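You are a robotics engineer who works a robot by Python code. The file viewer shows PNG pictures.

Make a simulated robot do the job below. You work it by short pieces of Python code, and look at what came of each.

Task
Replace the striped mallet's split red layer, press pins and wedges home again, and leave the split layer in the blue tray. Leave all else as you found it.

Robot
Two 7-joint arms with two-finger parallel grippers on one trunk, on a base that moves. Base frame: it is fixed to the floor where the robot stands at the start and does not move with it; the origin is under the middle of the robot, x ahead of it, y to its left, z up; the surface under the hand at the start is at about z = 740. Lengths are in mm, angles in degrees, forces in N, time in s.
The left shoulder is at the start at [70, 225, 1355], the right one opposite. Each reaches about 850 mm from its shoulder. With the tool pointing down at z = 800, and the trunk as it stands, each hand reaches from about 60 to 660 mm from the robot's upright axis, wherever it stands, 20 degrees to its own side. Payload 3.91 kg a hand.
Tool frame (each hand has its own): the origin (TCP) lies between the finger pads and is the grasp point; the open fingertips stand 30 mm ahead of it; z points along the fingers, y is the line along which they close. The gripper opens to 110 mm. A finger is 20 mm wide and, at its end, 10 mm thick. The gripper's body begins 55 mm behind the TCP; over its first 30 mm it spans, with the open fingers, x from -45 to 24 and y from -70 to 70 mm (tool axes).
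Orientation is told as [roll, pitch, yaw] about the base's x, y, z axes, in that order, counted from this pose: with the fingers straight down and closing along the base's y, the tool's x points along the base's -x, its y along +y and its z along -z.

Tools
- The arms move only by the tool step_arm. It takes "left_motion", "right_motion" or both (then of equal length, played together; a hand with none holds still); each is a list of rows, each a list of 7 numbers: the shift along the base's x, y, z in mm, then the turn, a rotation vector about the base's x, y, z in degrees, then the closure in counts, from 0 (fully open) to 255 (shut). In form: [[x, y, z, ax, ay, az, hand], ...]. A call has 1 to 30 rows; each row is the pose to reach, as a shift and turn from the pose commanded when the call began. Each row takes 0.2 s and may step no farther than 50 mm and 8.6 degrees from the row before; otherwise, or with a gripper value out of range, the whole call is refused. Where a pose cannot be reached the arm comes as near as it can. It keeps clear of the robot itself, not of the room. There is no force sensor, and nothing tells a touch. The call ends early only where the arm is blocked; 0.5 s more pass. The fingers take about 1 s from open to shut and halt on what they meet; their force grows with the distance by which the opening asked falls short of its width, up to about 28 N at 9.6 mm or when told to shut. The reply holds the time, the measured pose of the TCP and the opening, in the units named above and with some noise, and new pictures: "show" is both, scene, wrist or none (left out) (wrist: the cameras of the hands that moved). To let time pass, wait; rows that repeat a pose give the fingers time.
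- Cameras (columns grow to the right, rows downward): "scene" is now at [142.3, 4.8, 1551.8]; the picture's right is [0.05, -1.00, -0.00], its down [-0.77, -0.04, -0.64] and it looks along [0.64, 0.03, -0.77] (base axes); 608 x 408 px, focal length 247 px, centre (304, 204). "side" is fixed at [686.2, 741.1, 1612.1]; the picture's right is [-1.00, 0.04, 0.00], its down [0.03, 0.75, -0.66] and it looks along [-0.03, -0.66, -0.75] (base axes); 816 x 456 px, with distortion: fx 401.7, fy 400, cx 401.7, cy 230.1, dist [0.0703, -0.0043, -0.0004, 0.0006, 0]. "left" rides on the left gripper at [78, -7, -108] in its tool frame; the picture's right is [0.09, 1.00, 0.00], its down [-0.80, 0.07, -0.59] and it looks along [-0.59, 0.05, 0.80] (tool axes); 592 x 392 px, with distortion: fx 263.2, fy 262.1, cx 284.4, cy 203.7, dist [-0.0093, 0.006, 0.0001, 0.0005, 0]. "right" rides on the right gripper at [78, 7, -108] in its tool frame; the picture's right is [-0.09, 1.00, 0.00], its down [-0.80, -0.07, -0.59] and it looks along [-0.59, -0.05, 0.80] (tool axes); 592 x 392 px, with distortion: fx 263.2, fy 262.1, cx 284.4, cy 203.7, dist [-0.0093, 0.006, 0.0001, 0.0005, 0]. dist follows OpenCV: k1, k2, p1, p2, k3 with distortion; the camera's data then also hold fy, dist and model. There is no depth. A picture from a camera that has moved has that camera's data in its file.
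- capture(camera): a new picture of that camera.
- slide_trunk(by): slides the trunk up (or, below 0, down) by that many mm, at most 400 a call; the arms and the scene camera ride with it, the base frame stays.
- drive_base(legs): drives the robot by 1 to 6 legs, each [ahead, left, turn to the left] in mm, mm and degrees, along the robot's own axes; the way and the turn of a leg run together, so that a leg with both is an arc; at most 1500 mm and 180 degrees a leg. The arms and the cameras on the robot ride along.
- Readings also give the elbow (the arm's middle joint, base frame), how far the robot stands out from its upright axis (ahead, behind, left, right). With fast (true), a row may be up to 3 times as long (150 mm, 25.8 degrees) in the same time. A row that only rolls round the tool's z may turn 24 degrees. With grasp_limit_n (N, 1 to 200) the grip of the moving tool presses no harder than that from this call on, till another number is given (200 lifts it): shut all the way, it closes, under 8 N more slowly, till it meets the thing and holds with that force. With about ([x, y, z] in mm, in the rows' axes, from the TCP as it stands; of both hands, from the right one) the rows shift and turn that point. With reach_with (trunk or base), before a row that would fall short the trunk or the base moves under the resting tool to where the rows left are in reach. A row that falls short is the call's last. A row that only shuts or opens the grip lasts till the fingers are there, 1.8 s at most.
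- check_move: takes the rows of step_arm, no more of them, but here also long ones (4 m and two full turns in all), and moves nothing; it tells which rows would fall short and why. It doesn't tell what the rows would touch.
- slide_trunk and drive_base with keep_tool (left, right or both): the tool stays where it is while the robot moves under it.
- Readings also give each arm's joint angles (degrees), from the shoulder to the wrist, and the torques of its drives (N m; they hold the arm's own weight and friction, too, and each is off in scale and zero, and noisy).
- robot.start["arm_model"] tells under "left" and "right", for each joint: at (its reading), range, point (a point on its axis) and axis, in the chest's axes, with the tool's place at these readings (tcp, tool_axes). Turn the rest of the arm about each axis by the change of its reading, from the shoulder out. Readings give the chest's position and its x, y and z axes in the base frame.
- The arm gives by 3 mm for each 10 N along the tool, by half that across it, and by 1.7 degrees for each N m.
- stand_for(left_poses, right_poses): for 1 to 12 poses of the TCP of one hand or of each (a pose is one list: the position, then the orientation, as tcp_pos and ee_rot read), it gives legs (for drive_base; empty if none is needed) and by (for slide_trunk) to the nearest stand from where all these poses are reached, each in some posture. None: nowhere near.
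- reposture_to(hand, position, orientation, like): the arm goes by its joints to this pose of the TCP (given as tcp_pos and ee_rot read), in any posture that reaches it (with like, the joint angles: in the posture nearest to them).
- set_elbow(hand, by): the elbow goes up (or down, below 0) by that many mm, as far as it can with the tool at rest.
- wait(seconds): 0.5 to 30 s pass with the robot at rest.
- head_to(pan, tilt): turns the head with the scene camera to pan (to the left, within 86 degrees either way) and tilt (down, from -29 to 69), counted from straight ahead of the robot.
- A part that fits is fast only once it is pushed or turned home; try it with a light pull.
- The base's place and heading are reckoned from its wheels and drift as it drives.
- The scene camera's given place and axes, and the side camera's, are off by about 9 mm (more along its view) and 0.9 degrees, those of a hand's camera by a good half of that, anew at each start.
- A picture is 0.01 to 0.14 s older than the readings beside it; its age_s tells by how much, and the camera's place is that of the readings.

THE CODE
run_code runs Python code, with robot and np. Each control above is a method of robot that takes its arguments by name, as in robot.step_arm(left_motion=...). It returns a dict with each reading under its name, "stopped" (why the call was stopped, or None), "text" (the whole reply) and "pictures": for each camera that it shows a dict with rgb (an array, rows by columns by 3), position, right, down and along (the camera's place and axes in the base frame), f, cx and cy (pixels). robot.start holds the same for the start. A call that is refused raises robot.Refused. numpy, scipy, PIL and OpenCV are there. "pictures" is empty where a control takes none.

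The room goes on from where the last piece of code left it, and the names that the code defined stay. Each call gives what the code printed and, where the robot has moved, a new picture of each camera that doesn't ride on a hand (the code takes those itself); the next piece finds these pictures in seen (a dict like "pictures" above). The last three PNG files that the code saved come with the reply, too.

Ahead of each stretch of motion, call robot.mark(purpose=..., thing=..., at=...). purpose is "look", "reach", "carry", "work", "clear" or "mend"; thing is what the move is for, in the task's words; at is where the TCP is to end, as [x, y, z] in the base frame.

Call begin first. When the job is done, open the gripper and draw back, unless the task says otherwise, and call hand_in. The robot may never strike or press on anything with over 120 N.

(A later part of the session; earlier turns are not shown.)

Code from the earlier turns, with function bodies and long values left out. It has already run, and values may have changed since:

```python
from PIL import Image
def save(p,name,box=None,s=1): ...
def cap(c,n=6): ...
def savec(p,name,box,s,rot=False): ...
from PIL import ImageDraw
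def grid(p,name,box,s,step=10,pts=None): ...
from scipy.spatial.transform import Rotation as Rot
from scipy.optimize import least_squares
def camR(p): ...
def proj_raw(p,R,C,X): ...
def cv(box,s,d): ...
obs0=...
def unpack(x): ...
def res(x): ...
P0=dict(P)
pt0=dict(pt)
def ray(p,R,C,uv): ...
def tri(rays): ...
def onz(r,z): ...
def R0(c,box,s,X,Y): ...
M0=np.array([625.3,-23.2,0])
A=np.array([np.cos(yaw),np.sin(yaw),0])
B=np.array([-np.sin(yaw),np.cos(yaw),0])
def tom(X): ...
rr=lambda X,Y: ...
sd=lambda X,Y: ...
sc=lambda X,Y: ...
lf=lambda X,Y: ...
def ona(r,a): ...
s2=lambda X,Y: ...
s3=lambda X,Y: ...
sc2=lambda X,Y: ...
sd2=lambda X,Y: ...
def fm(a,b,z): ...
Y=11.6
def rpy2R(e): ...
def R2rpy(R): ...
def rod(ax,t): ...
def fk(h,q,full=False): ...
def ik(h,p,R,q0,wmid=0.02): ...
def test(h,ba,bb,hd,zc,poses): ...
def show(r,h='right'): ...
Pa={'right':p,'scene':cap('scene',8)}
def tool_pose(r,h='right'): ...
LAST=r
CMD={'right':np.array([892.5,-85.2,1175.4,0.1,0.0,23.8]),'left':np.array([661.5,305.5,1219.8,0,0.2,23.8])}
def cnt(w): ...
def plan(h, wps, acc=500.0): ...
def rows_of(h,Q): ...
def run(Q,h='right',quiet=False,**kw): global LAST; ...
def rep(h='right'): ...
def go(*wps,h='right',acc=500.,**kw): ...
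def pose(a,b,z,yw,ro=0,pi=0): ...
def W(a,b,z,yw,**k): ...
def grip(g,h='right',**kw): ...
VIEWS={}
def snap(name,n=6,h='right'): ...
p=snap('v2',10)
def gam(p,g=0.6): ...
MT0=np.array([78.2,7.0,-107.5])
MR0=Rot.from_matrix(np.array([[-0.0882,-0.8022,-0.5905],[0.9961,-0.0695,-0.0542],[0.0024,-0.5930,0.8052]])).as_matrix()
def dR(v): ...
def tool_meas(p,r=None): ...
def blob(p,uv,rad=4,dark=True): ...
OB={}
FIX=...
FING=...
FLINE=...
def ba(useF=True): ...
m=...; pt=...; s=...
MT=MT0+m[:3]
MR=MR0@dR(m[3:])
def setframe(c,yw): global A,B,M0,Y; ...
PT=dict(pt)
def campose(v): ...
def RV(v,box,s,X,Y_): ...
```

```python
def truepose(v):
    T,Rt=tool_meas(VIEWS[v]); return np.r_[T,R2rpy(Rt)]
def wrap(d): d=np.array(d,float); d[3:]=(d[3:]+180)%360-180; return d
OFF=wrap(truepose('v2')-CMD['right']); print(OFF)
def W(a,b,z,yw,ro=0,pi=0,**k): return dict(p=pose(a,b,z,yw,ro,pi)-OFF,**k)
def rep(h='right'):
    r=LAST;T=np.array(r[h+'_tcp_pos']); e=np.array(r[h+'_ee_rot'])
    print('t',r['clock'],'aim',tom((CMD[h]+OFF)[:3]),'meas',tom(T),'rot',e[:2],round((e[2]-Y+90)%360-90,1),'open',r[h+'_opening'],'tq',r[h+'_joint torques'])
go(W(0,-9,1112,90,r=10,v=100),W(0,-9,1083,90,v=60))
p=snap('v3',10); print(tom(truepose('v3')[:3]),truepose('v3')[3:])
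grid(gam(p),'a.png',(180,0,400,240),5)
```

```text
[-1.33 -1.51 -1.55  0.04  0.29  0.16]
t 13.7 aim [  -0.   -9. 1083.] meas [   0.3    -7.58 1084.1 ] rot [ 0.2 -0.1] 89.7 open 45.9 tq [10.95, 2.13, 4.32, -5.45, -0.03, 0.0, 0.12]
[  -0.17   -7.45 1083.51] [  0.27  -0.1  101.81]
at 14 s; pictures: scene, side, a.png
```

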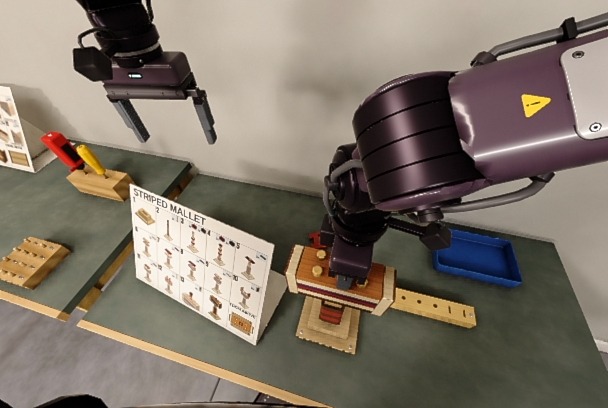

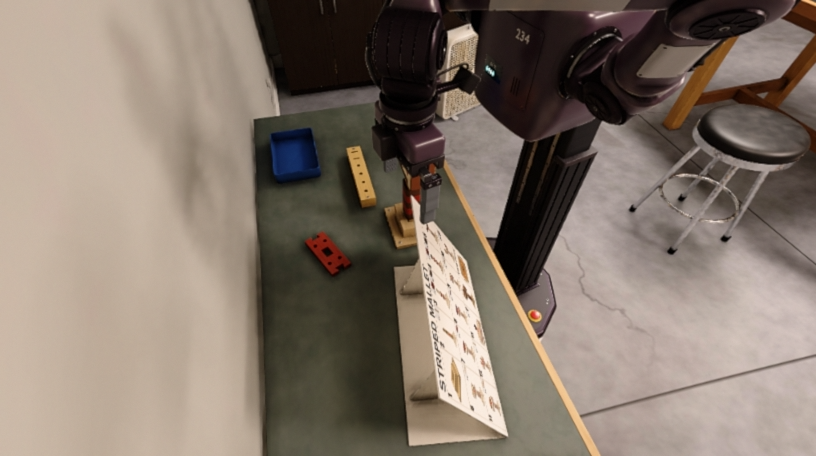

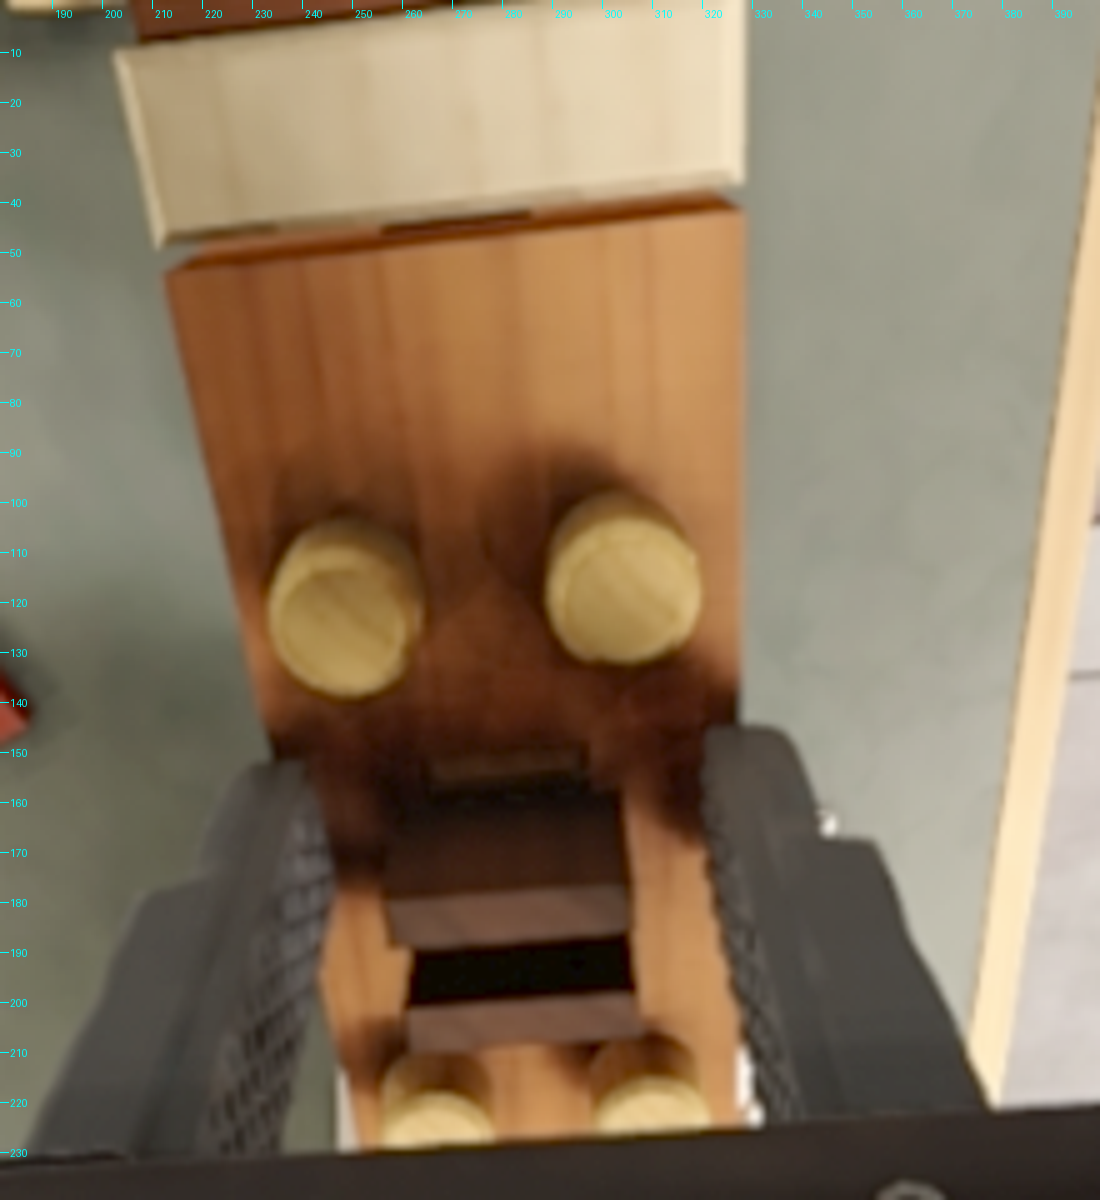

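```python
from scipy.ndimage import map_coordinates
def seg(p0,p1,n=12,t0=.08,t1=.92):
    p0=np.array(p0,float);p1=np.array(p1,float); t=np.linspace(t0,t1,n)[:,None]; d=(p1-p0)/np.linalg.norm(p1-p0)
    return np.c_[p0+(p1-p0)*t,np.tile(d,(n,1))]
def arc(c,r,a0=0,a1=360,n=16):
    t=np.radians(np.linspace(a0,a1,n,endpoint=(a1-a0)<360)); z=np.zeros(n)
    return np.c_[c[0]+r*np.cos(t),c[1]+r*np.sin(t),c[2]+z,-np.sin(t),np.cos(t),z]
def xf(S,R,t): return np.c_[S[:,:3]@R.T+t,S[:,3:]@R.T]
def m2w(S): return xf(S,np.array([A,B,[0,0,1]]).T,M0)
def pn(p,R,C,S):
    u=proj_raw(p,R,C,S[:,:3]); d=proj_raw(p,R,C,S[:,:3]+S[:,3:]*.2)-u; d/=np.linalg.norm(d,axis=1)[:,None]+1e-12
    return u,np.c_[-d[:,1],d[:,0]],d
def find_edges(p,u,n,d,k):
    img=p['rgb'].astype(float); s=np.arange(-k-1,k+1.01,.25); prof=0
    for o in(-1,0,1):
        q=u[:,None,:]+s[None,:,None]*n[:,None,:]+o*d[:,None,:]*.8-.5
        prof=prof+np.stack([map_coordinates(img[:,:,c],[q[:,:,1],q[:,:,0]],order=3,mode='nearest') for c in range(3)],2)/3
    g=np.linalg.norm(prof[:,4:]-prof[:,:-4],axis=2); sg=s[2:-2]
    i=np.argmax(g*(1-.3*(sg/k)**2)[None],1); i0=np.clip(i,1,len(sg)-2); ar=np.arange(len(u))
    for it in range(3):
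        i0=np.clip(i0+(g[ar,i0+1]>g[ar,i0]).astype(int)-(g[ar,i0-1]>g[ar,i0]).astype(int),1,len(sg)-2)
    a,b,c=g[ar,i0-1],g[ar,i0],g[ar,i0+1]; off=sg[i0]+.25*np.clip((a-c)/(2*(a-2*b+c)-1e-9),-1,1)
    H,Wd=img.shape[:2]; ok=(b>=a)&(b>=c)&(b>7)&(u[:,0]>2)&(u[:,1]>2)&(u[:,0]<Wd-2)&(u[:,1]<H-2)
    return u+off[:,None]*n,ok
def efit(par,model,ks=(4,2.5,1.5),sig=.4,verbose=True,extra=None):
    # par: name->(init,sigma); model(q)-> list of (pic,R,C,S)
    keys=list(par); x0=np.concatenate([np.atleast_1d(np.array(par[k][0],float)) for k in keys]); sg=np.concatenate([np.ones(np.size(par[k][0]))*par[k][1] for k in keys])
    def un(x):
        q={};i=0
        for k in keys:
            n=np.size(par[k][0]); q[k]=x[i] if np.ndim(par[k][0])==0 else x[i:i+n]; i+=n
        return q
    z=np.zeros(len(x0))
    for k in ks:
        E=[]
        for p,R,C,S in model(un(x0+z*sg)):
            u,n,d=pn(p,R,C,S); e,ok=find_edges(p,u,n,d,k); E.append((e,n,ok))
        def f(z):
            q=un(x0+z*sg); r=[]
            for (p,R,C,S),(e,n,ok) in zip(model(q),E):
                t=(((proj_raw(p,R,C,S[:,:3])-e)*n).sum(1)/sig)[ok]; r.append(np.sign(t)*np.sqrt(np.log1p(t*t)))
            return np.concatenate(r+[z]+([extra(q)] if extra else []))
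        s=least_squares(f,z,method='lm',diff_step=None); z=s.x
    q=un(x0+z*sg); sd=un(np.sqrt(np.diag(np.linalg.inv(s.jac.T@s.jac)))*sg)
    rs=[np.abs(((proj_raw(p,R,C,S[:,:3])-e)*n).sum(1))[ok] for (p,R,C,S),(e,n,ok) in zip(model(q),E)]
    if verbose:
        for k in keys: print(' ',k,np.round(q[k],2),'+-',np.round(sd[k],2))
        print('  n',[(len(r),len(e[2])) for r,e in zip(rs,E)],'med px',[round(float(np.median(r)),2) for r in rs])
    global EF; EF=(model(q),E)
    return q
def overlay(name,i=0,box=None,s=5,g=.6,items=None):
    p,R,C,S=(items or EF[0])[i]; u=proj_raw(p,R,C,S[:,:3])
    if box is None: box=(max(0,int(u[:,0].min())-15),max(0,int(u[:,1].min())-15),min(p['rgb'].shape[1],int(u[:,0].max())+15),min(p['rgb'].shape[0],int(u[:,1].max())+15))
    im=Image.fromarray(gam(p,g)['rgb']).crop(box); im=im.resize((int(im.width*s),int(im.height*s)),Image.BICUBIC); d=ImageDraw.Draw(im)
    for x,y in u: X=(x-box[0])*s;Y_=(y-box[1])*s; d.ellipse([X-1.5,Y_-1.5,X+1.5,Y_+1.5],fill=(0,255,255))
    im.save(name); print(name,box,s)
def vcam(v,dv=np.zeros(6),dm=np.zeros(6)):
    p=VIEWS[v]
    if 'tm' not in p: p['tm']=tool_meas(p)
    T,Rt=p['tm']; T=T+dv[:3];Rt=dR(dv[3:])@Rt
    return p,Rt@MR@dR(dm[3:]),T+Rt@(MT+dm[:3])
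SV=np.array([.4,.4,.4,.06,.06,.06])
def top_model(q,v):
    w,l,z=q['w'],q['l'],q['z']; S=[seg((w,-l,z),(w,-25 if v=='v3' else 10,z),16),seg((-w,-l,z),(-w,-25 if v=='v3' else l,z),16),seg((-w,-l,z),(w,-l,z))]
    if v=='v2': S.append(seg((-w,l,z),(w,l,z)))
    for sa in(1,-1):
        for sb in((-1,1) if v=='v2' else(-1,)): S.append(arc((sa*q['pa'],sb*q['pb'],q['pz']),q['pr'],0,180,10))
    zw=q['wz'];b=q['wb'];t=q['wt'];ww=q['ww']
    for bb in(-b-t,-b+t,b-t): S.append(seg((-ww,bb,zw),(ww,bb,zw),8))
    S+=[seg((-ww,-b-t,zw),(-ww,-b+t,zw),3,.25,.75),seg((ww,-b-t,zw),(ww,-b+t,zw),3,.25,.75)]
    return m2w(xf(np.vstack(S),dR([0,0,q['c'][2]]),np.r_[q['c'][:2],0]))
q=efit(dict(c=([0,0,0],2),w=(28.6,1),l=(70.3,1),z=(1047,3),pa=(15.1,1),pb=(37.1,1),pz=(1059,3),pr=(8,1),wz=(1074,3),wb=(7.6,1),wt=(3.25,1),ww=(13.4,1),v2=(np.zeros(6),SV),v3=(np.zeros(6),SV)),
  lambda q:[(*vcam(v,q[v]),top_model(q,v)) for v in('v2','v3')])
overlay('a.png',0);overlay('b.png',1)
print(tom(VIEWS['v3']['tm'][0]+q['v3'][:3]))
```

```text
c [ 0.12  0.23 -0.27] +- [0.3  0.6  0.08]
  w 28.59 +- 0.19
  l 71.62 +- 0.45
  z 1049.8 +- 1.13
  pa 14.86 +- 0.11
  pb 36.8 +- 0.24
  pz 1060.53 +- 1.07
  pr 7.93 +- 0.1
  wz 1074.77 +- 0.95
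  wb 7.35 +- 0.07
  wt 3.18 +- 0.05
  ww 13.88 +- 0.12
  v2 [-0.06  0.7   0.01  0.01  0.01 -0.02] +- [0.29 0.29 0.34 0.06 0.06 0.06]
  v3 [ 0.05 -0.71 -0.1  -0.   -0.01  0.02] +- [0.29 0.29 0.32 0.06 0.06 0.06]
  n [(125, 126), (90, 94)] med px [0.13, 0.1]
a.png (207, 23, 328, 231) 5
b.png (198, 23, 344, 216) 5
[  -0.27   -8.16 1083.4 ]
at 14 s; pictures: a.png, b.png
```

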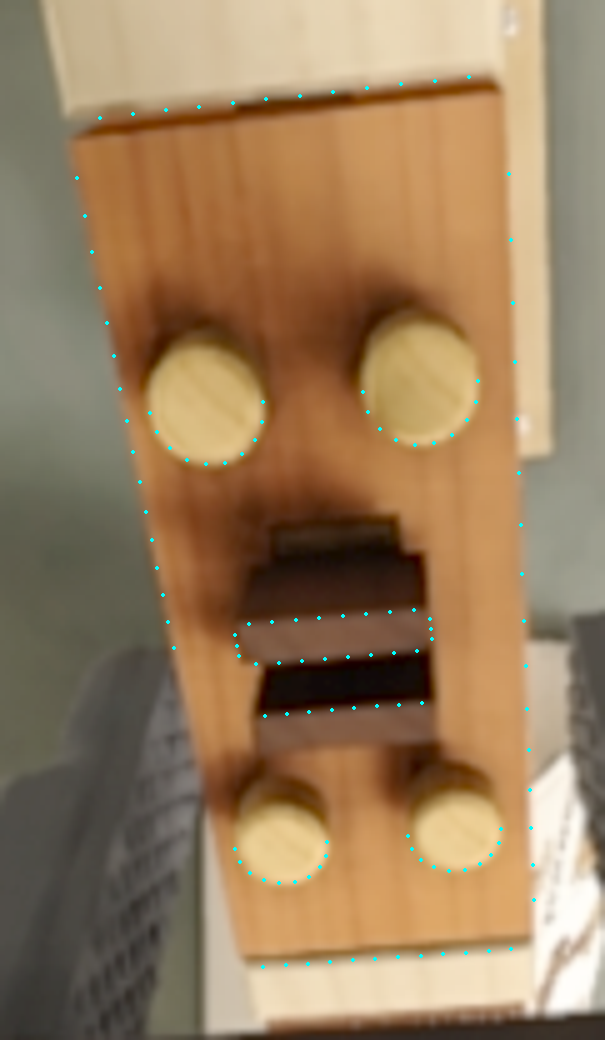

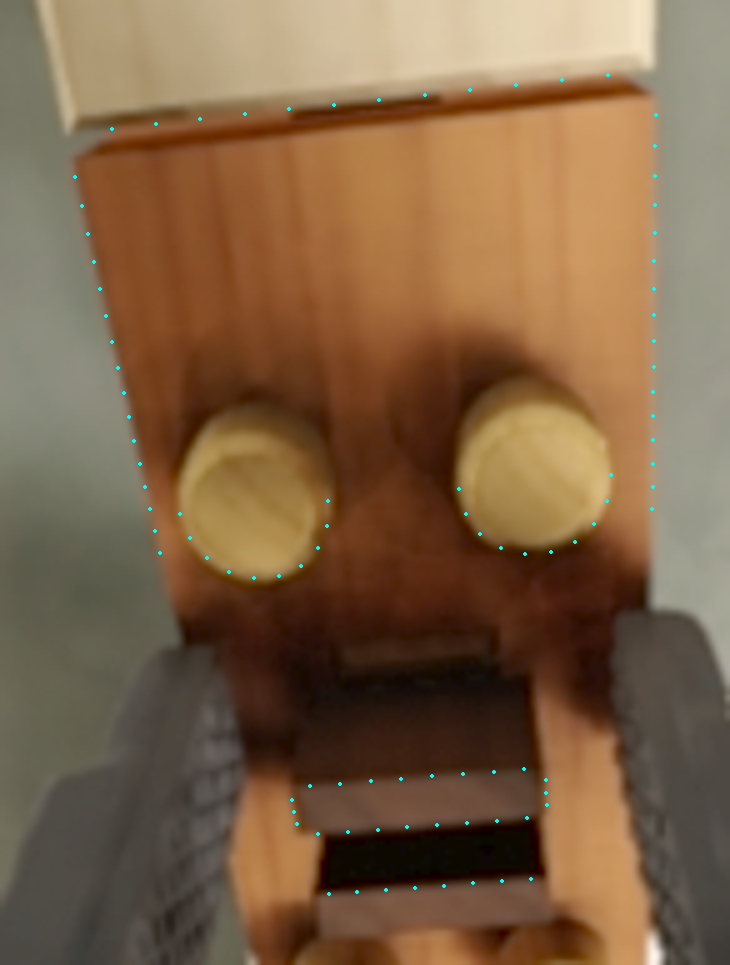

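```python
robot.mark(purpose='work',thing='right wedge (pull out)',at=list(fm(0,-8,1110)))
grip(255); p=snap('w1g',6)
def rel(da=0,db=0,dz=0,dyw=0,dro=0,dpi=0,**k): return dict(p=CMD['right']+np.r_[da*A+db*B+[0,0,dz],dro,dpi,dyw],**k)
go(rel(dz=22,v=25))
p=snap('w1u',6)
grid(gam(p),'a.png',(180,0,400,240),5)
grid(cap('scene',4),'b.png',(275,215,420,365),7)
```

```text
t 14.9 aim [  -0.   -9. 1083.] meas [   0.19   -8.07 1084.  ] rot [-0.2 -0.1] 89.7 open 26.9 tq [11.46, 2.94, 4.56, -6.44, 0.06, -0.01, 0.06]
t 16.5 aim [  -0.   -9. 1105.] meas [  -0.09   -8.93 1107.4 ] rot [-0.2  0. ] 89.7 open 26.9 tq [12.98, 3.09, 5.98, -8.12, 0.02, -0.08, 0.08]
at 16 s; pictures: scene, side, a.png, b.png
```

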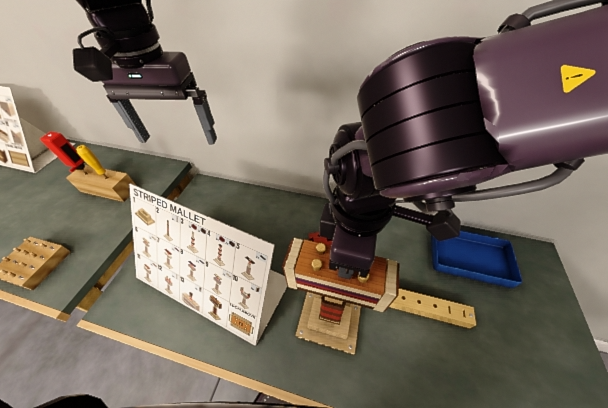

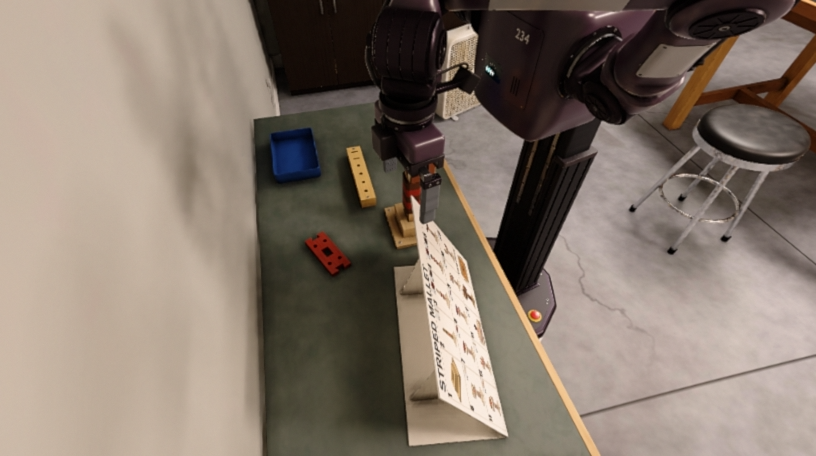

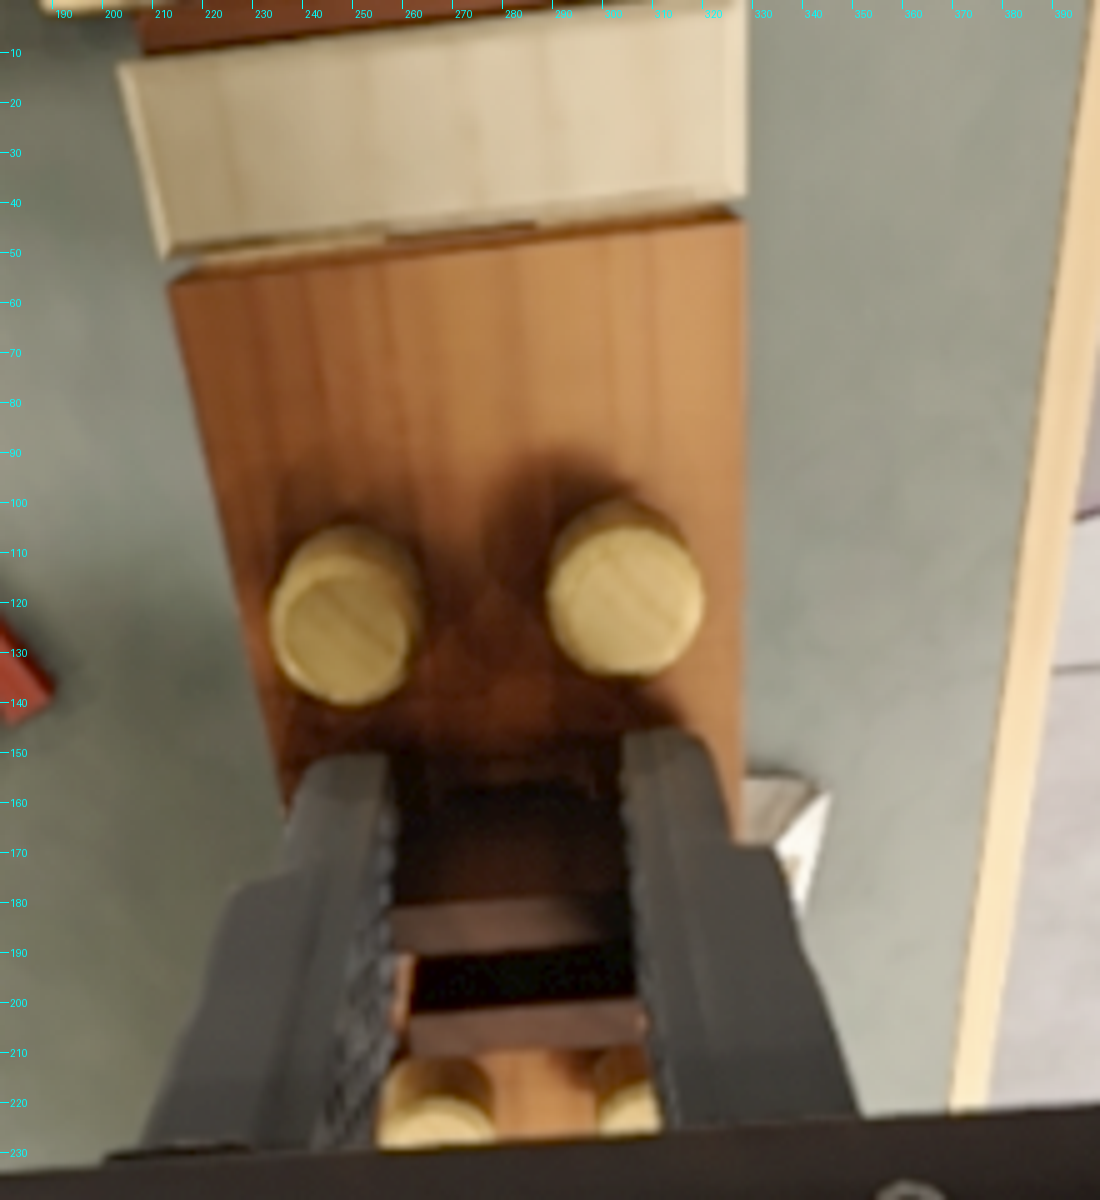

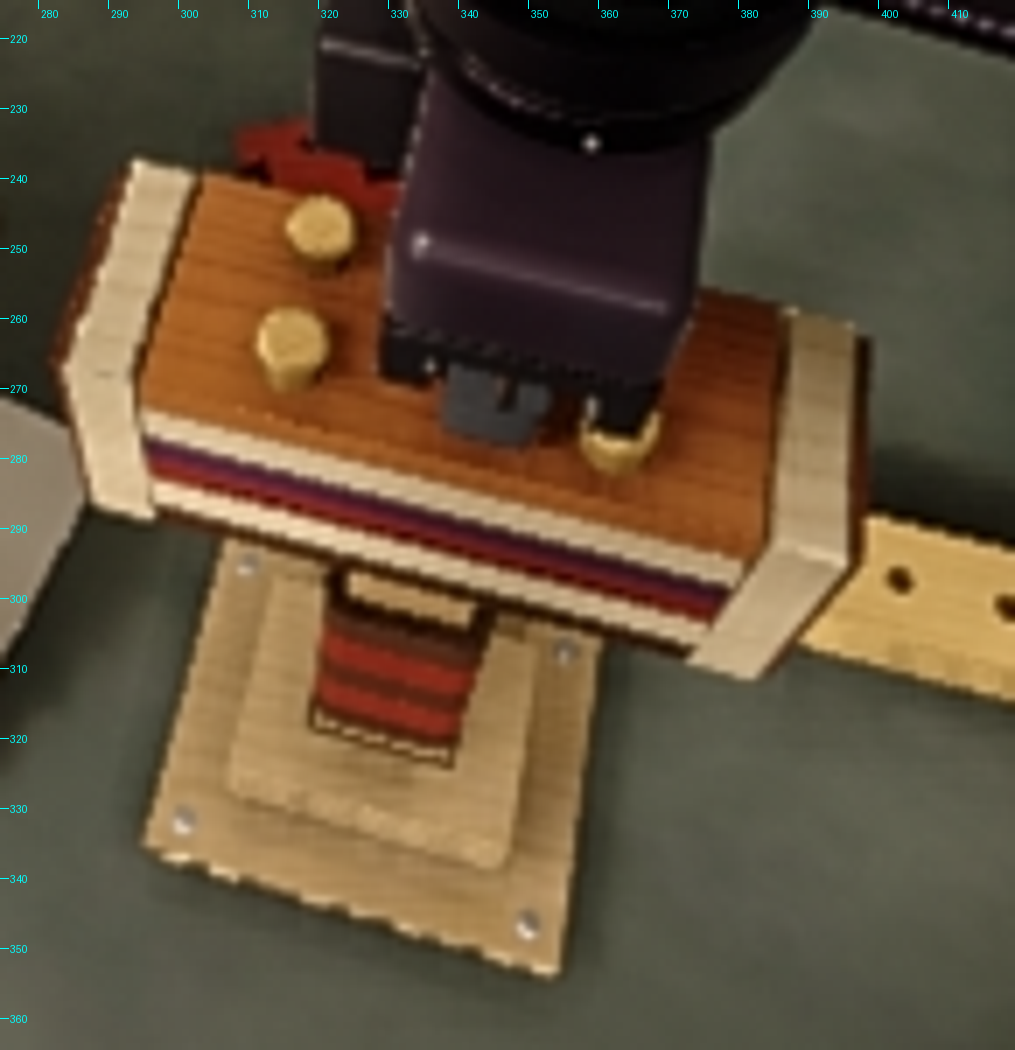

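```python
robot.mark(purpose='mend',thing='striped mallet (back down into its stand)',at=list(fm(0,-8,1084)))
go(rel(dz=-22.5,v=25))
p=snap('w1d',6)
ps=cap('scene',4); grid(ps,'b.png',(275,215,420,365),7)
th=68
def Lpose(back=0,a=0,b=50,z=1033,th=68):
    s,c=np.sin(np.radians(th)),np.cos(np.radians(th)); d=30+back
    return np.r_[fm(a,b+d*s,z+d*c),0,-th,Y-90]
QL=plan('left',[dict(p=Lpose(60),g=cnt(84))])
print(len(QL)); print(robot.check_move(left_motion=rows_of('left',QL)+rows_of('left',[np.r_[Lpose(0),cnt(84)]]))['text'])
# own IK along the way
c=np.array(LAST['chest position']);Rc=np.array(LAST['chest axes']).T; q0=np.array(LAST['left_joint angles'])
for x in list(QL[::3])+[Lpose(60),Lpose(0)]:
    q0,e=ik('left',Rc.T@(x[:3]-c),Rc.T@rpy2R(x[3:6]),q0); T,Rt,pts,_=fk('left',q0,True); print(round(e,1),q0.round(),tom(Rc@pts[3]+c).round(),tom(Rc@pts[4]+c).round())
```

```text
t 17.8 aim [  -0.    -9.  1082.5] meas [  -0.03   -7.21 1084.9 ] rot [-0.2  0. ] 89.7 open 26.9 tq [12.37, 3.43, 5.79, -7.36, -0.1, 0.07, 0.01]
19
every row is in reach
0.0 [ 153.   29. -140.   95.  -77.   50.  136.] [-201.  375. 1478.] [  60.  263. 1455.]
0.0 [ 151.   44. -127.  112.  -75.   33.  134.] [-228.  433. 1437.] [  -1.  260. 1434.]
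0.0 [ 141.   60. -114.  126.  -71.   20.  124.] [-249.  484. 1368.] [ -53.  278. 1398.]
0.0 [119.  75. -96. 135. -64.  15. 105.] [-278.  511. 1290.] [ -83.  310. 1348.]
0.0 [ 62.  81. -49. 136. -54.  18.  82.] [-304.  515. 1227.] [ -87.  341. 1289.]
0.0 [ 34.  74. -32. 131. -51.  29.  60.] [-299.  508. 1178.] [ -63.  356. 1228.]
0.0 [ 44.  71. -50. 125. -48.  39.  49.] [-276.  506. 1173.] [ -36.  352. 1188.]
0.0 [ 45.  71. -51. 125. -47.  39.  49.] [-276.  506. 1175.] [ -36.  352. 1188.]
0.0 [ 42.  62. -53. 125. -48.  28.  50.] [-245.  489. 1137.] [ -27.  307. 1161.]
at 18 s; pictures: scene, side, b.png
```

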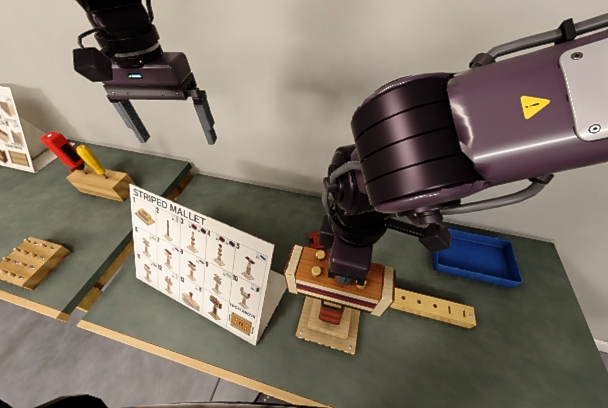

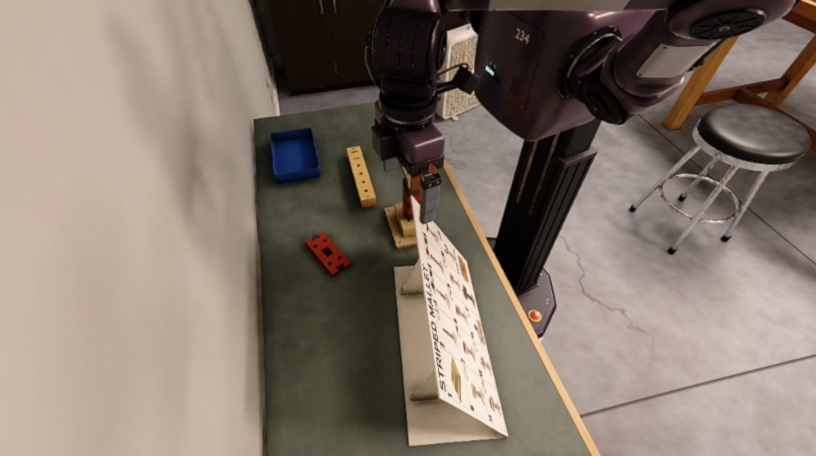

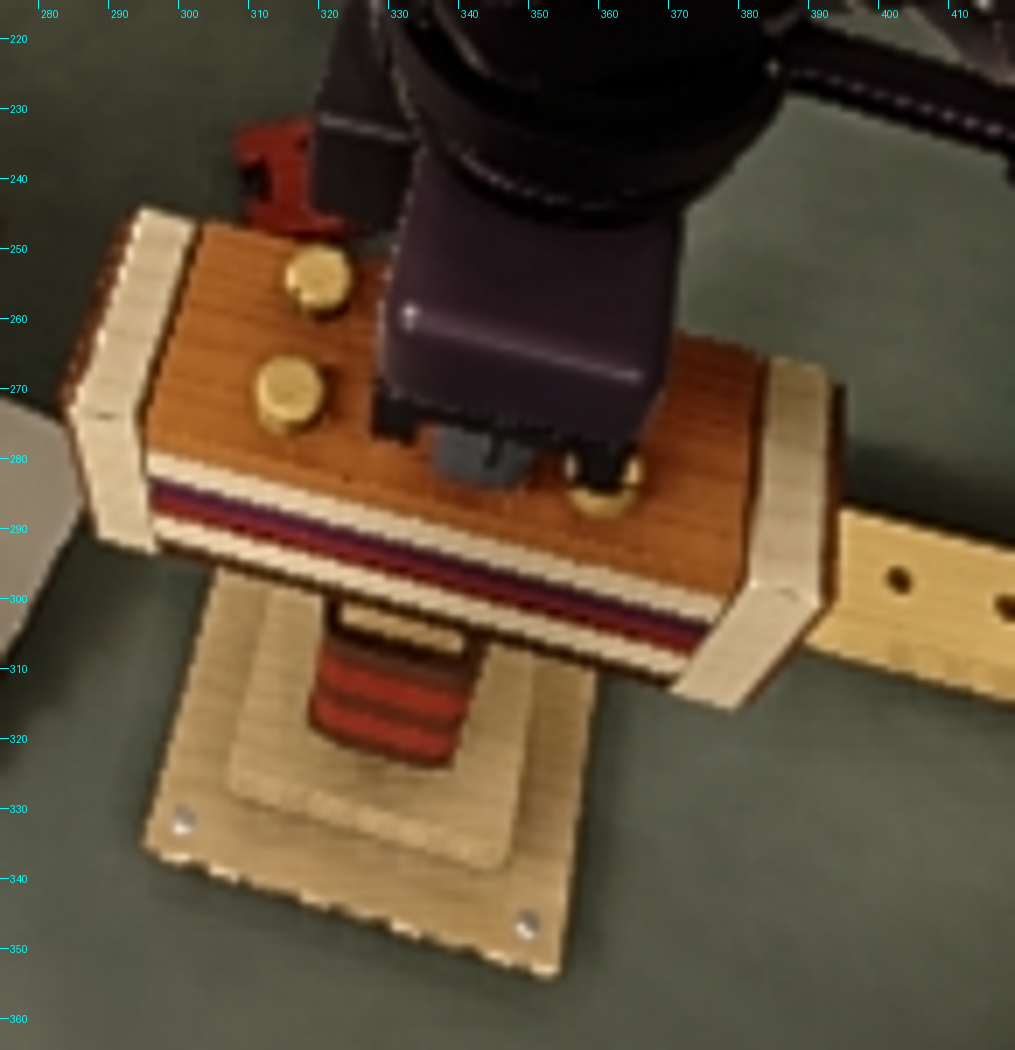

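```python
robot.mark(purpose='reach',thing="striped mallet's head (to hold it down)",at=list(Lpose(0)[:3]))
run(QL,'left',quiet=True)
def repL():
    r=LAST; print('L t',r['clock'],'cmd',tom(CMD['left'][:3]),'meas',tom(np.array(r['left_tcp_pos'])),'rot',r['left_ee_rot'],'open',r['left_opening'],'tq',r['left_joint torques'],'q',r['left_joint angles'])
repL();rep()
p=snap('L1',6,'left'); save(p,'a.png',None,2.5)
grid(cap('side',4),'b.png',(330,60,600,330),4)
grid(cap('scene',4),'c.png',(100,130,420,365),4)
```

```text
L t 22.6 cmd [  -0.    133.45 1066.71] meas [  -1.62  133.25 1067.4 ] rot [-0.3, -68.2, -77.7] open 84.8 tq [6.83, -2.27, 7.37, 0.47, 1.15, 0.44, -0.01] q [107.7, 74.4, -123.5, 127.3, -21.4, 42.9, 58.2]
t 22.6 aim [  -0.    -9.  1082.5] meas [  -0.12   -6.67 1084.9 ] rot [0.  0.1] 89.7 open 26.9 tq [12.65, 3.62, 6.2, -6.93, 0.04, -0.09, 0.04]
at 23 s; pictures: scene, side, a.png, b.png, c.png
```

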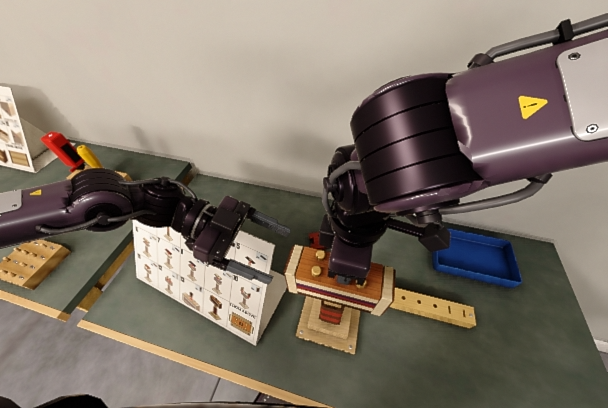

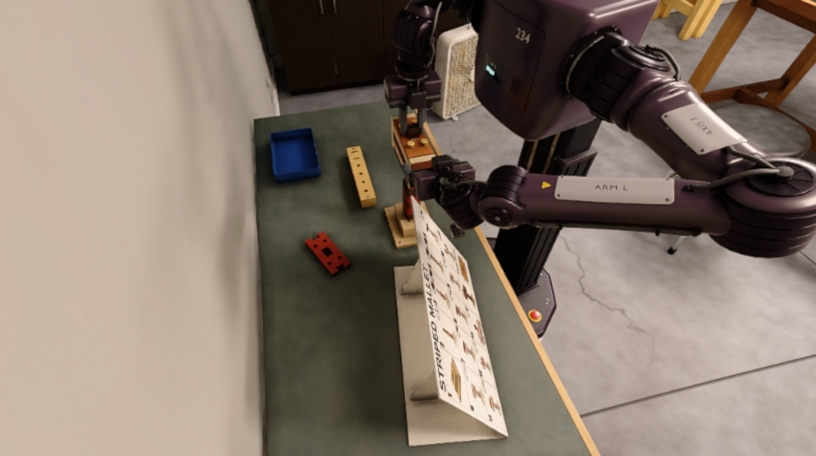

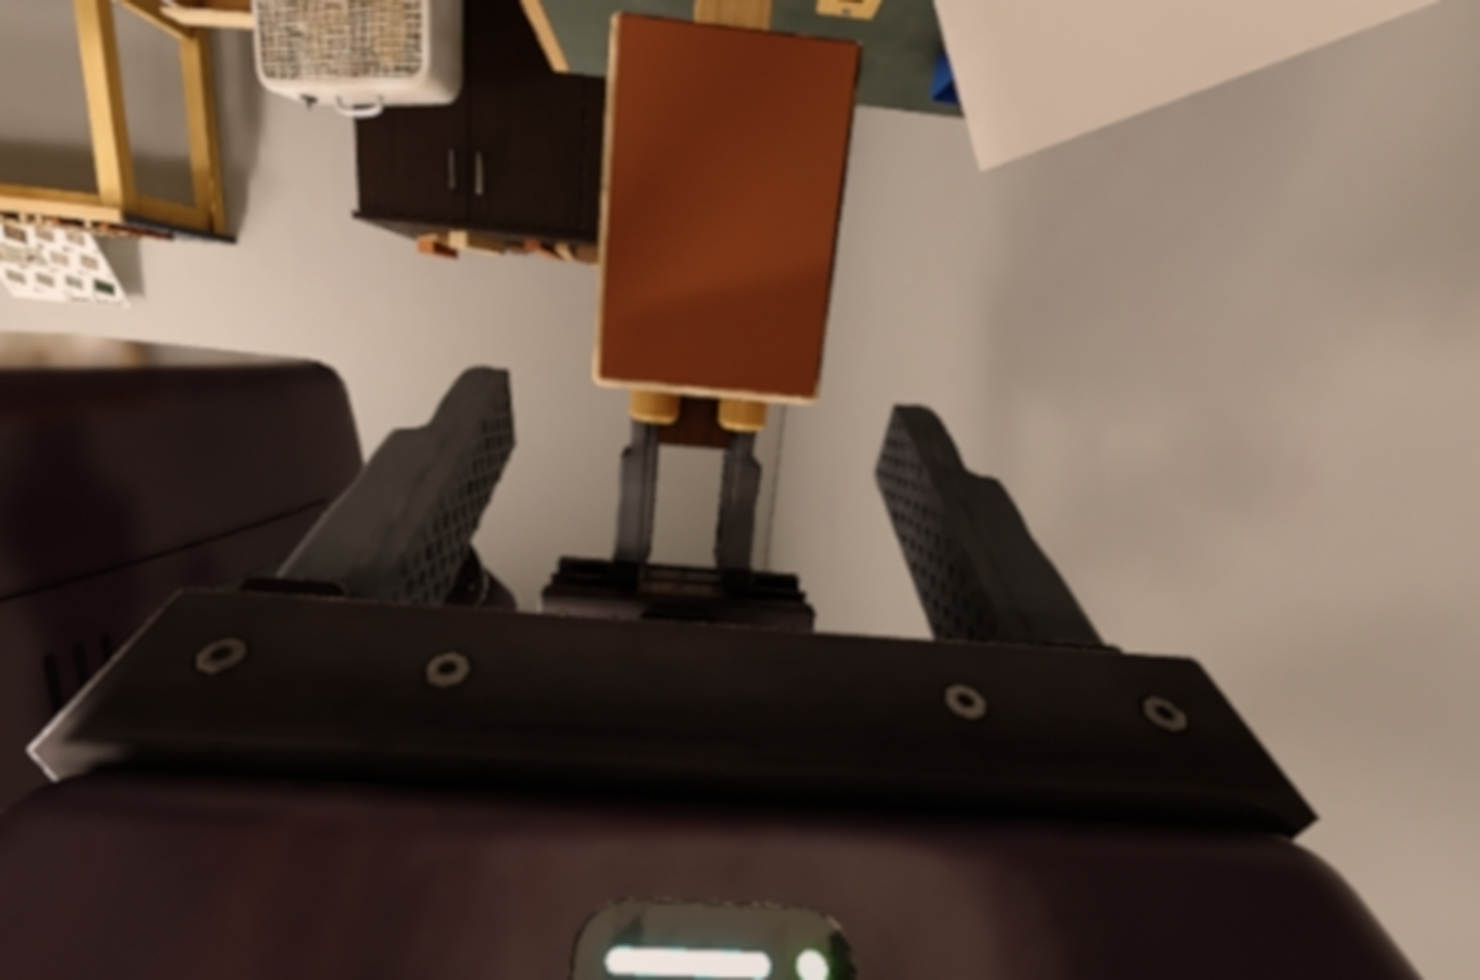

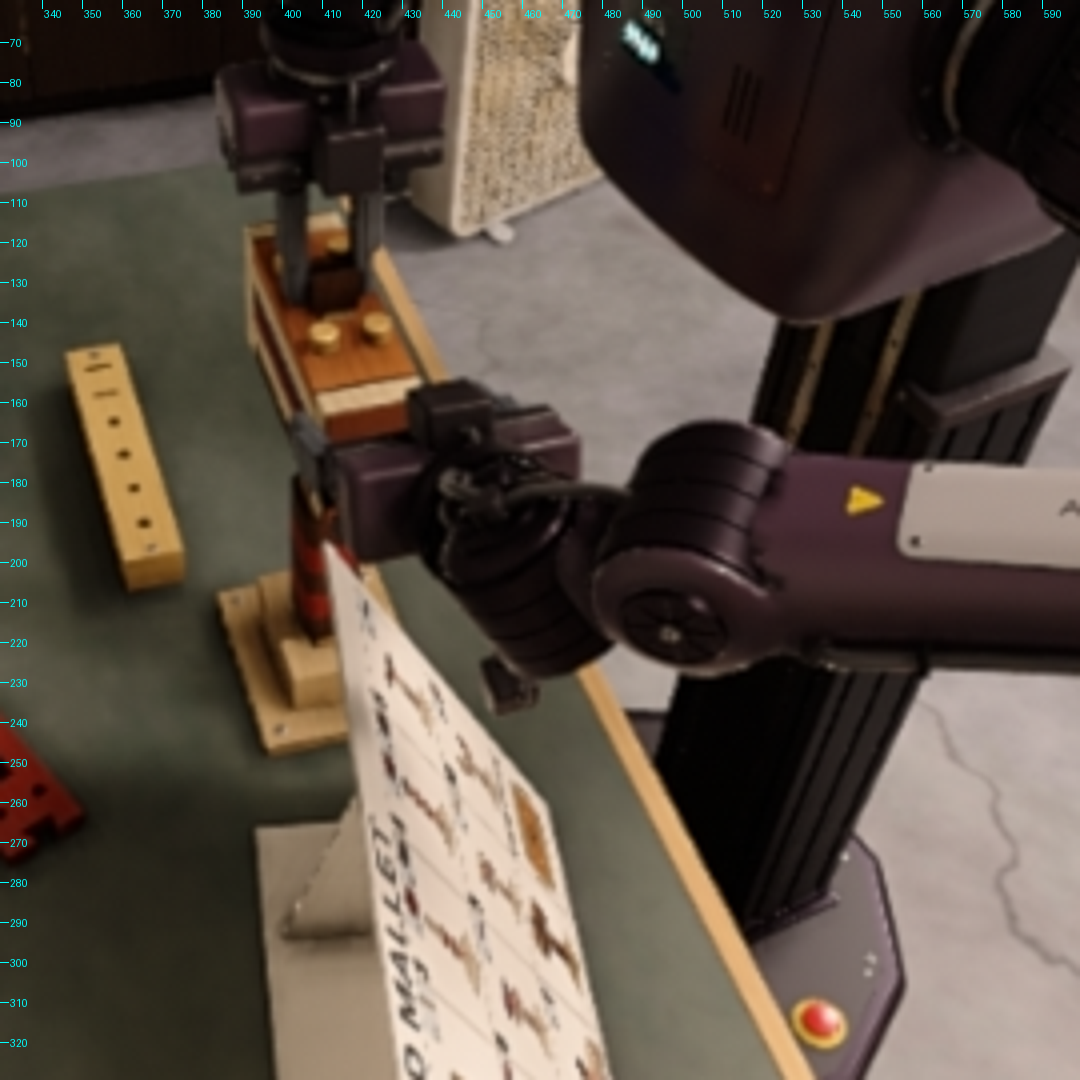

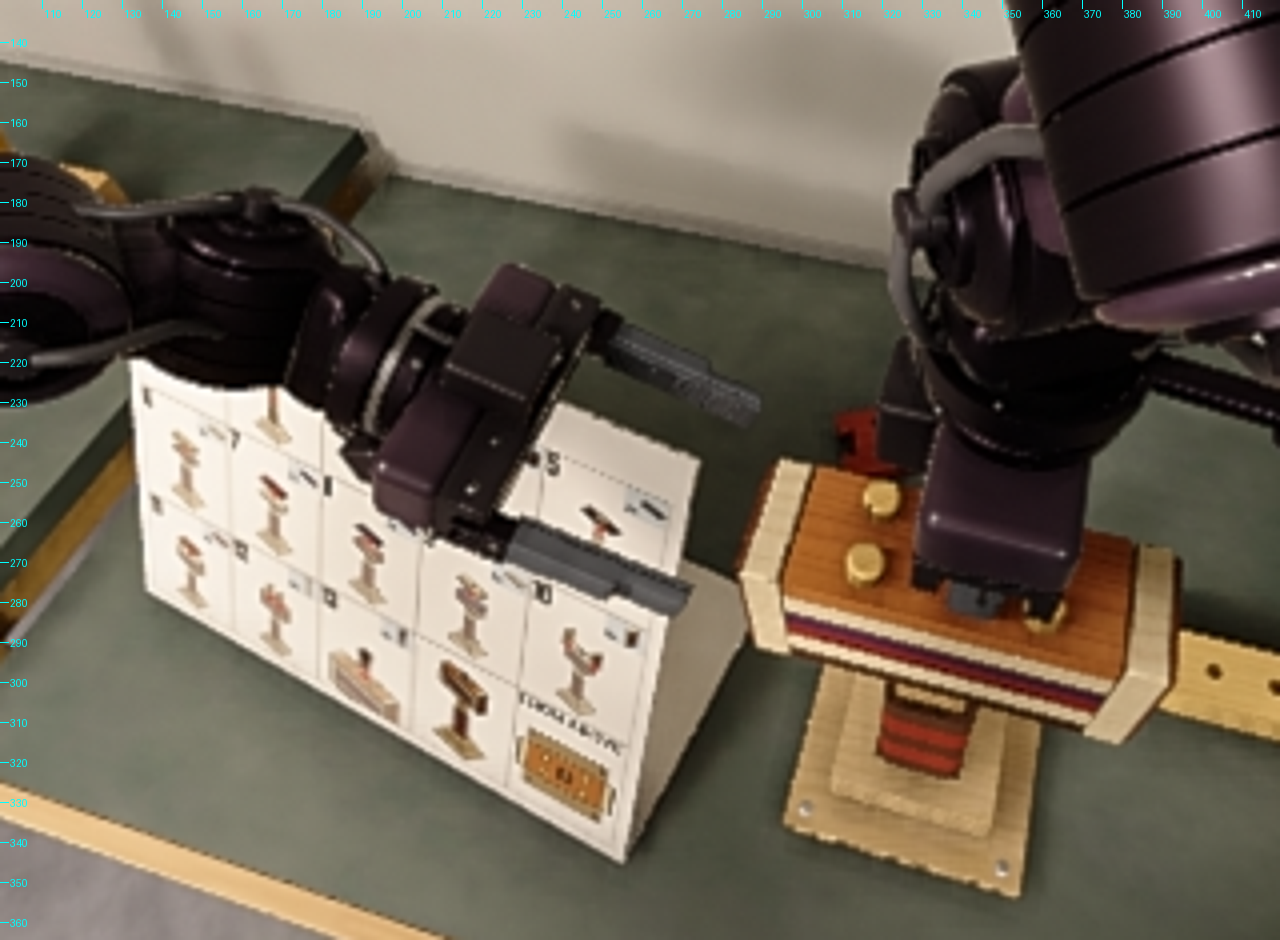

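```python
go(dict(p=Lpose(0,a=1.7,z=1032.5),v=70,g=cnt(76)),h='left',quiet=True);repL()
p=snap('L2',4,'left'); save(p,'a.png',None,2)
grid(cap('scene',4),'c.png',(180,170,420,365),5)
```

```text
L t 24.2 cmd [   1.7    77.82 1043.74] meas [  -0.2   76.9 1044.5] rot [0.3, -67.9, -78.3] open 76.2 tq [7.73, -0.96, 7.21, 0.97, 1.32, 0.51, 0.0] q [100.3, 64.6, -121.5, 127.9, -14.0, 32.7, 61.0]
at 24 s; pictures: scene, side, a.png, c.png
```

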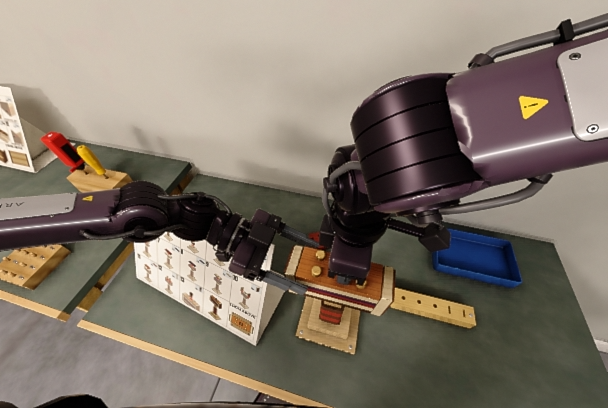

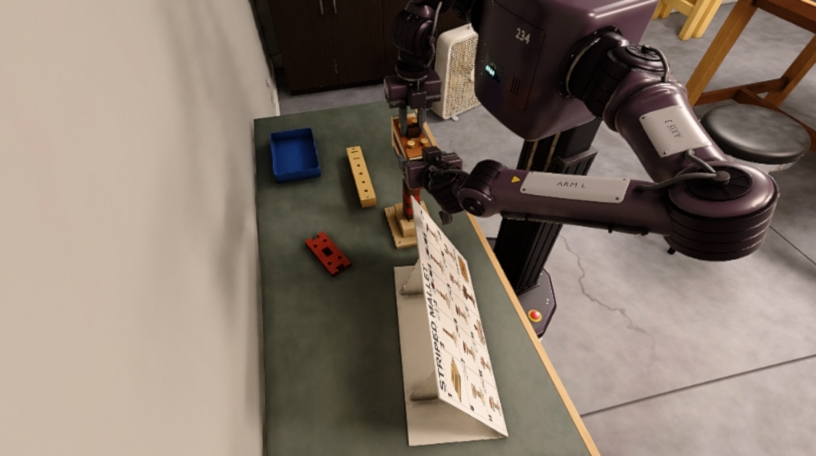

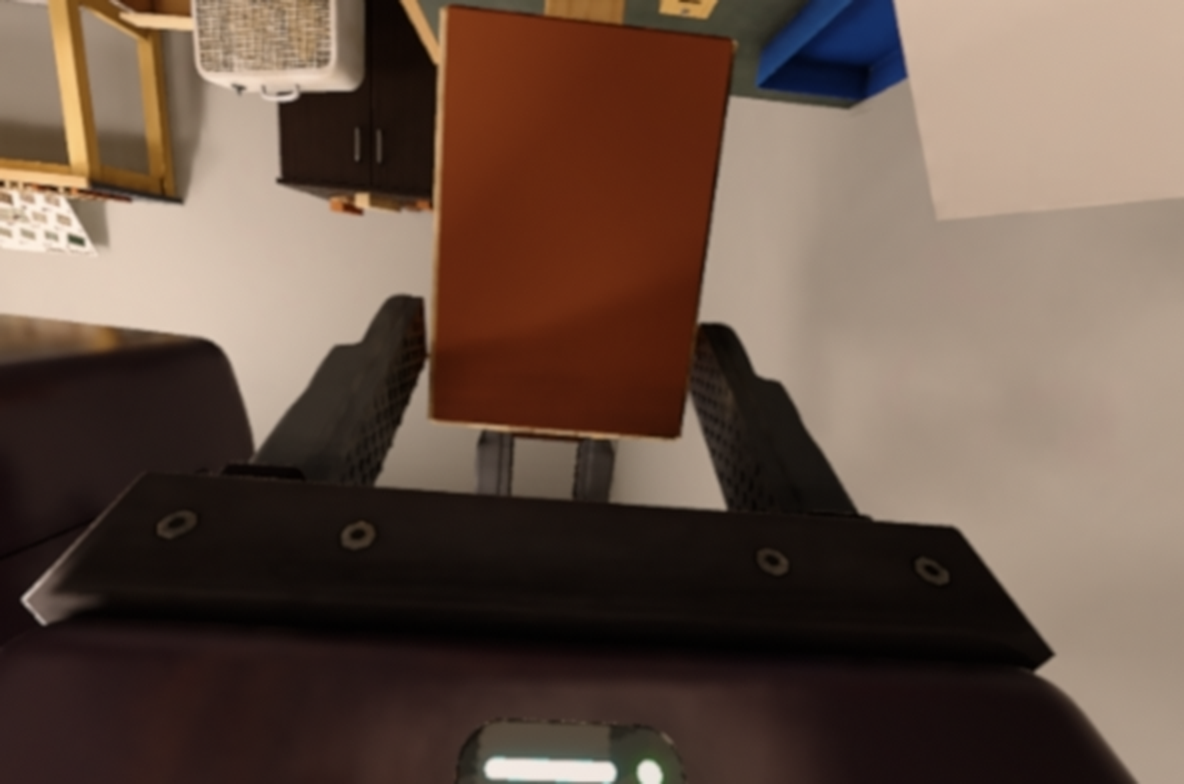

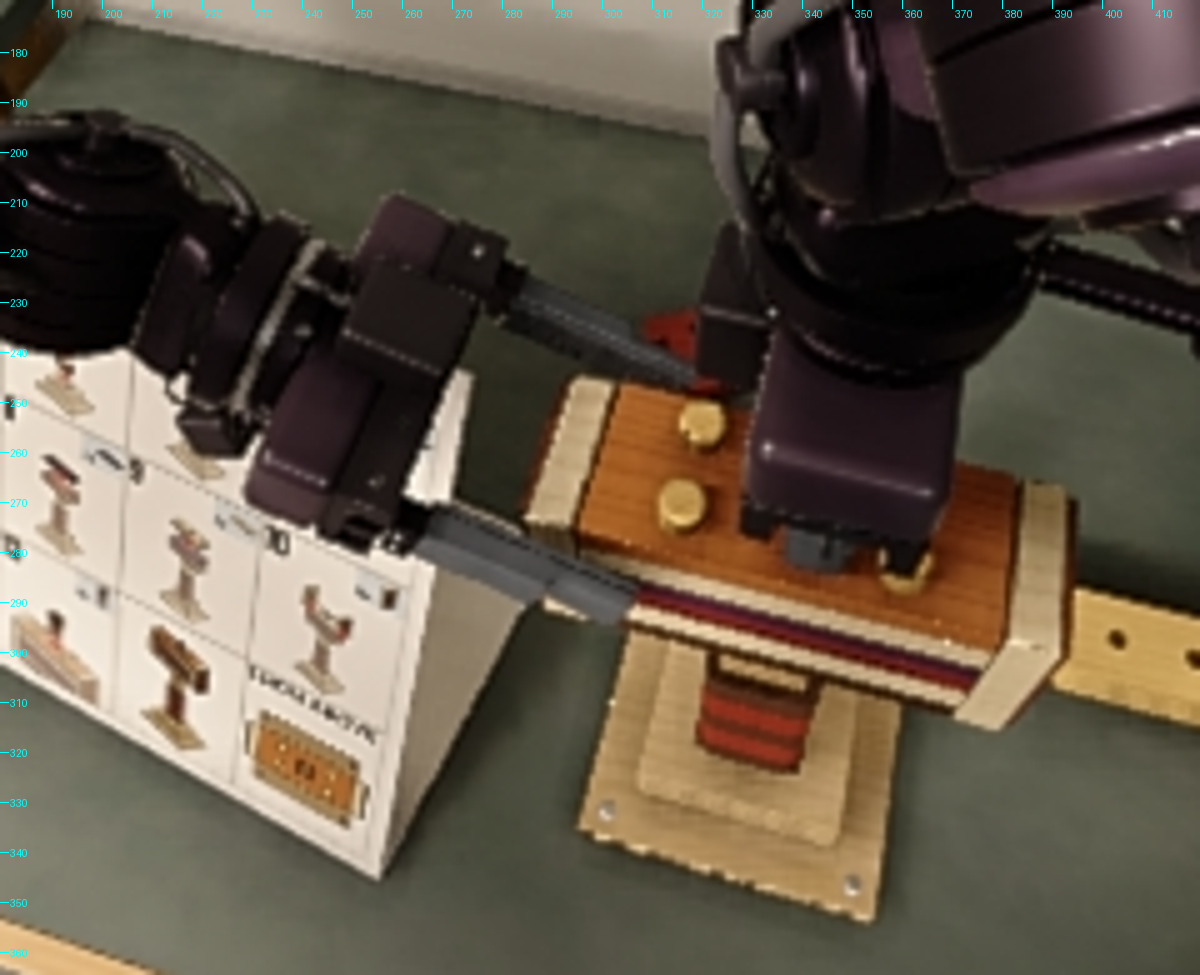

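```python
robot.mark(purpose='work',thing="striped mallet's head (hold it down)",at=list(CMD['left'][:3]))
grip(255,'left',quiet=True);repL()
go(dict(p=CMD['left']+[0,0,-2.5,0,0,0],v=15),h='left',quiet=True);repL();rep()
robot.mark(purpose='work',thing='right wedge (pull out)',at=list(fm(0,-8,1104)))
go(rel(dz=20,v=20));repL()
p=snap('w1u',6)
grid(gam(p),'a.png',(180,0,400,240),5)
grid(cap('scene',4),'b.png',(275,215,420,365),7)
```

```text
L t 25.3 cmd [   1.7    77.82 1043.74] meas [   0.03   76.54 1044.2 ] rot [-0.3, -68.0, -77.9] open 57.7 tq [7.62, -1.89, 8.16, 0.55, 1.61, 0.53, 0.04] q [100.2, 64.4, -121.4, 127.7, -14.0, 32.9, 61.2]
L t 25.9 cmd [   1.7    77.82 1041.24] meas [  -0.57   77.08 1044.4 ] rot [0.0, -68.3, -78.5] open 57.7 tq [5.82, -1.01, 5.01, 0.1, 0.48, -0.13, -0.09] q [99.9, 64.5, -121.5, 127.6, -13.7, 33.1, 60.8]
t 25.9 aim [  -0.    -9.  1082.5] meas [   0.29   -8.09 1084.5 ] rot [-0.1  0. ] 89.6 open 26.9 tq [12.32, 3.09, 5.72, -6.74, -0.12, 0.08, 0.04]
t 27.4 aim [  -0.    -9.  1102.5] meas [  -1.55   -8.11 1106.2 ] rot [-0.3 -0.1] 89.7 open 26.9 tq [11.19, 1.91, 4.63, -6.6, -0.16, 0.08, -0.04]
L t 27.4 cmd [   1.7    77.82 1041.24] meas [  -0.41   77.35 1044.1 ] rot [0.2, -68.5, -78.4] open 57.7 tq [6.18, -1.62, 5.77, 0.46, 0.52, 0.0, 0.0] q [99.8, 64.5, -121.4, 127.5, -13.5, 33.3, 60.8]
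at 27 s; pictures: scene, side, a.png, b.png
```

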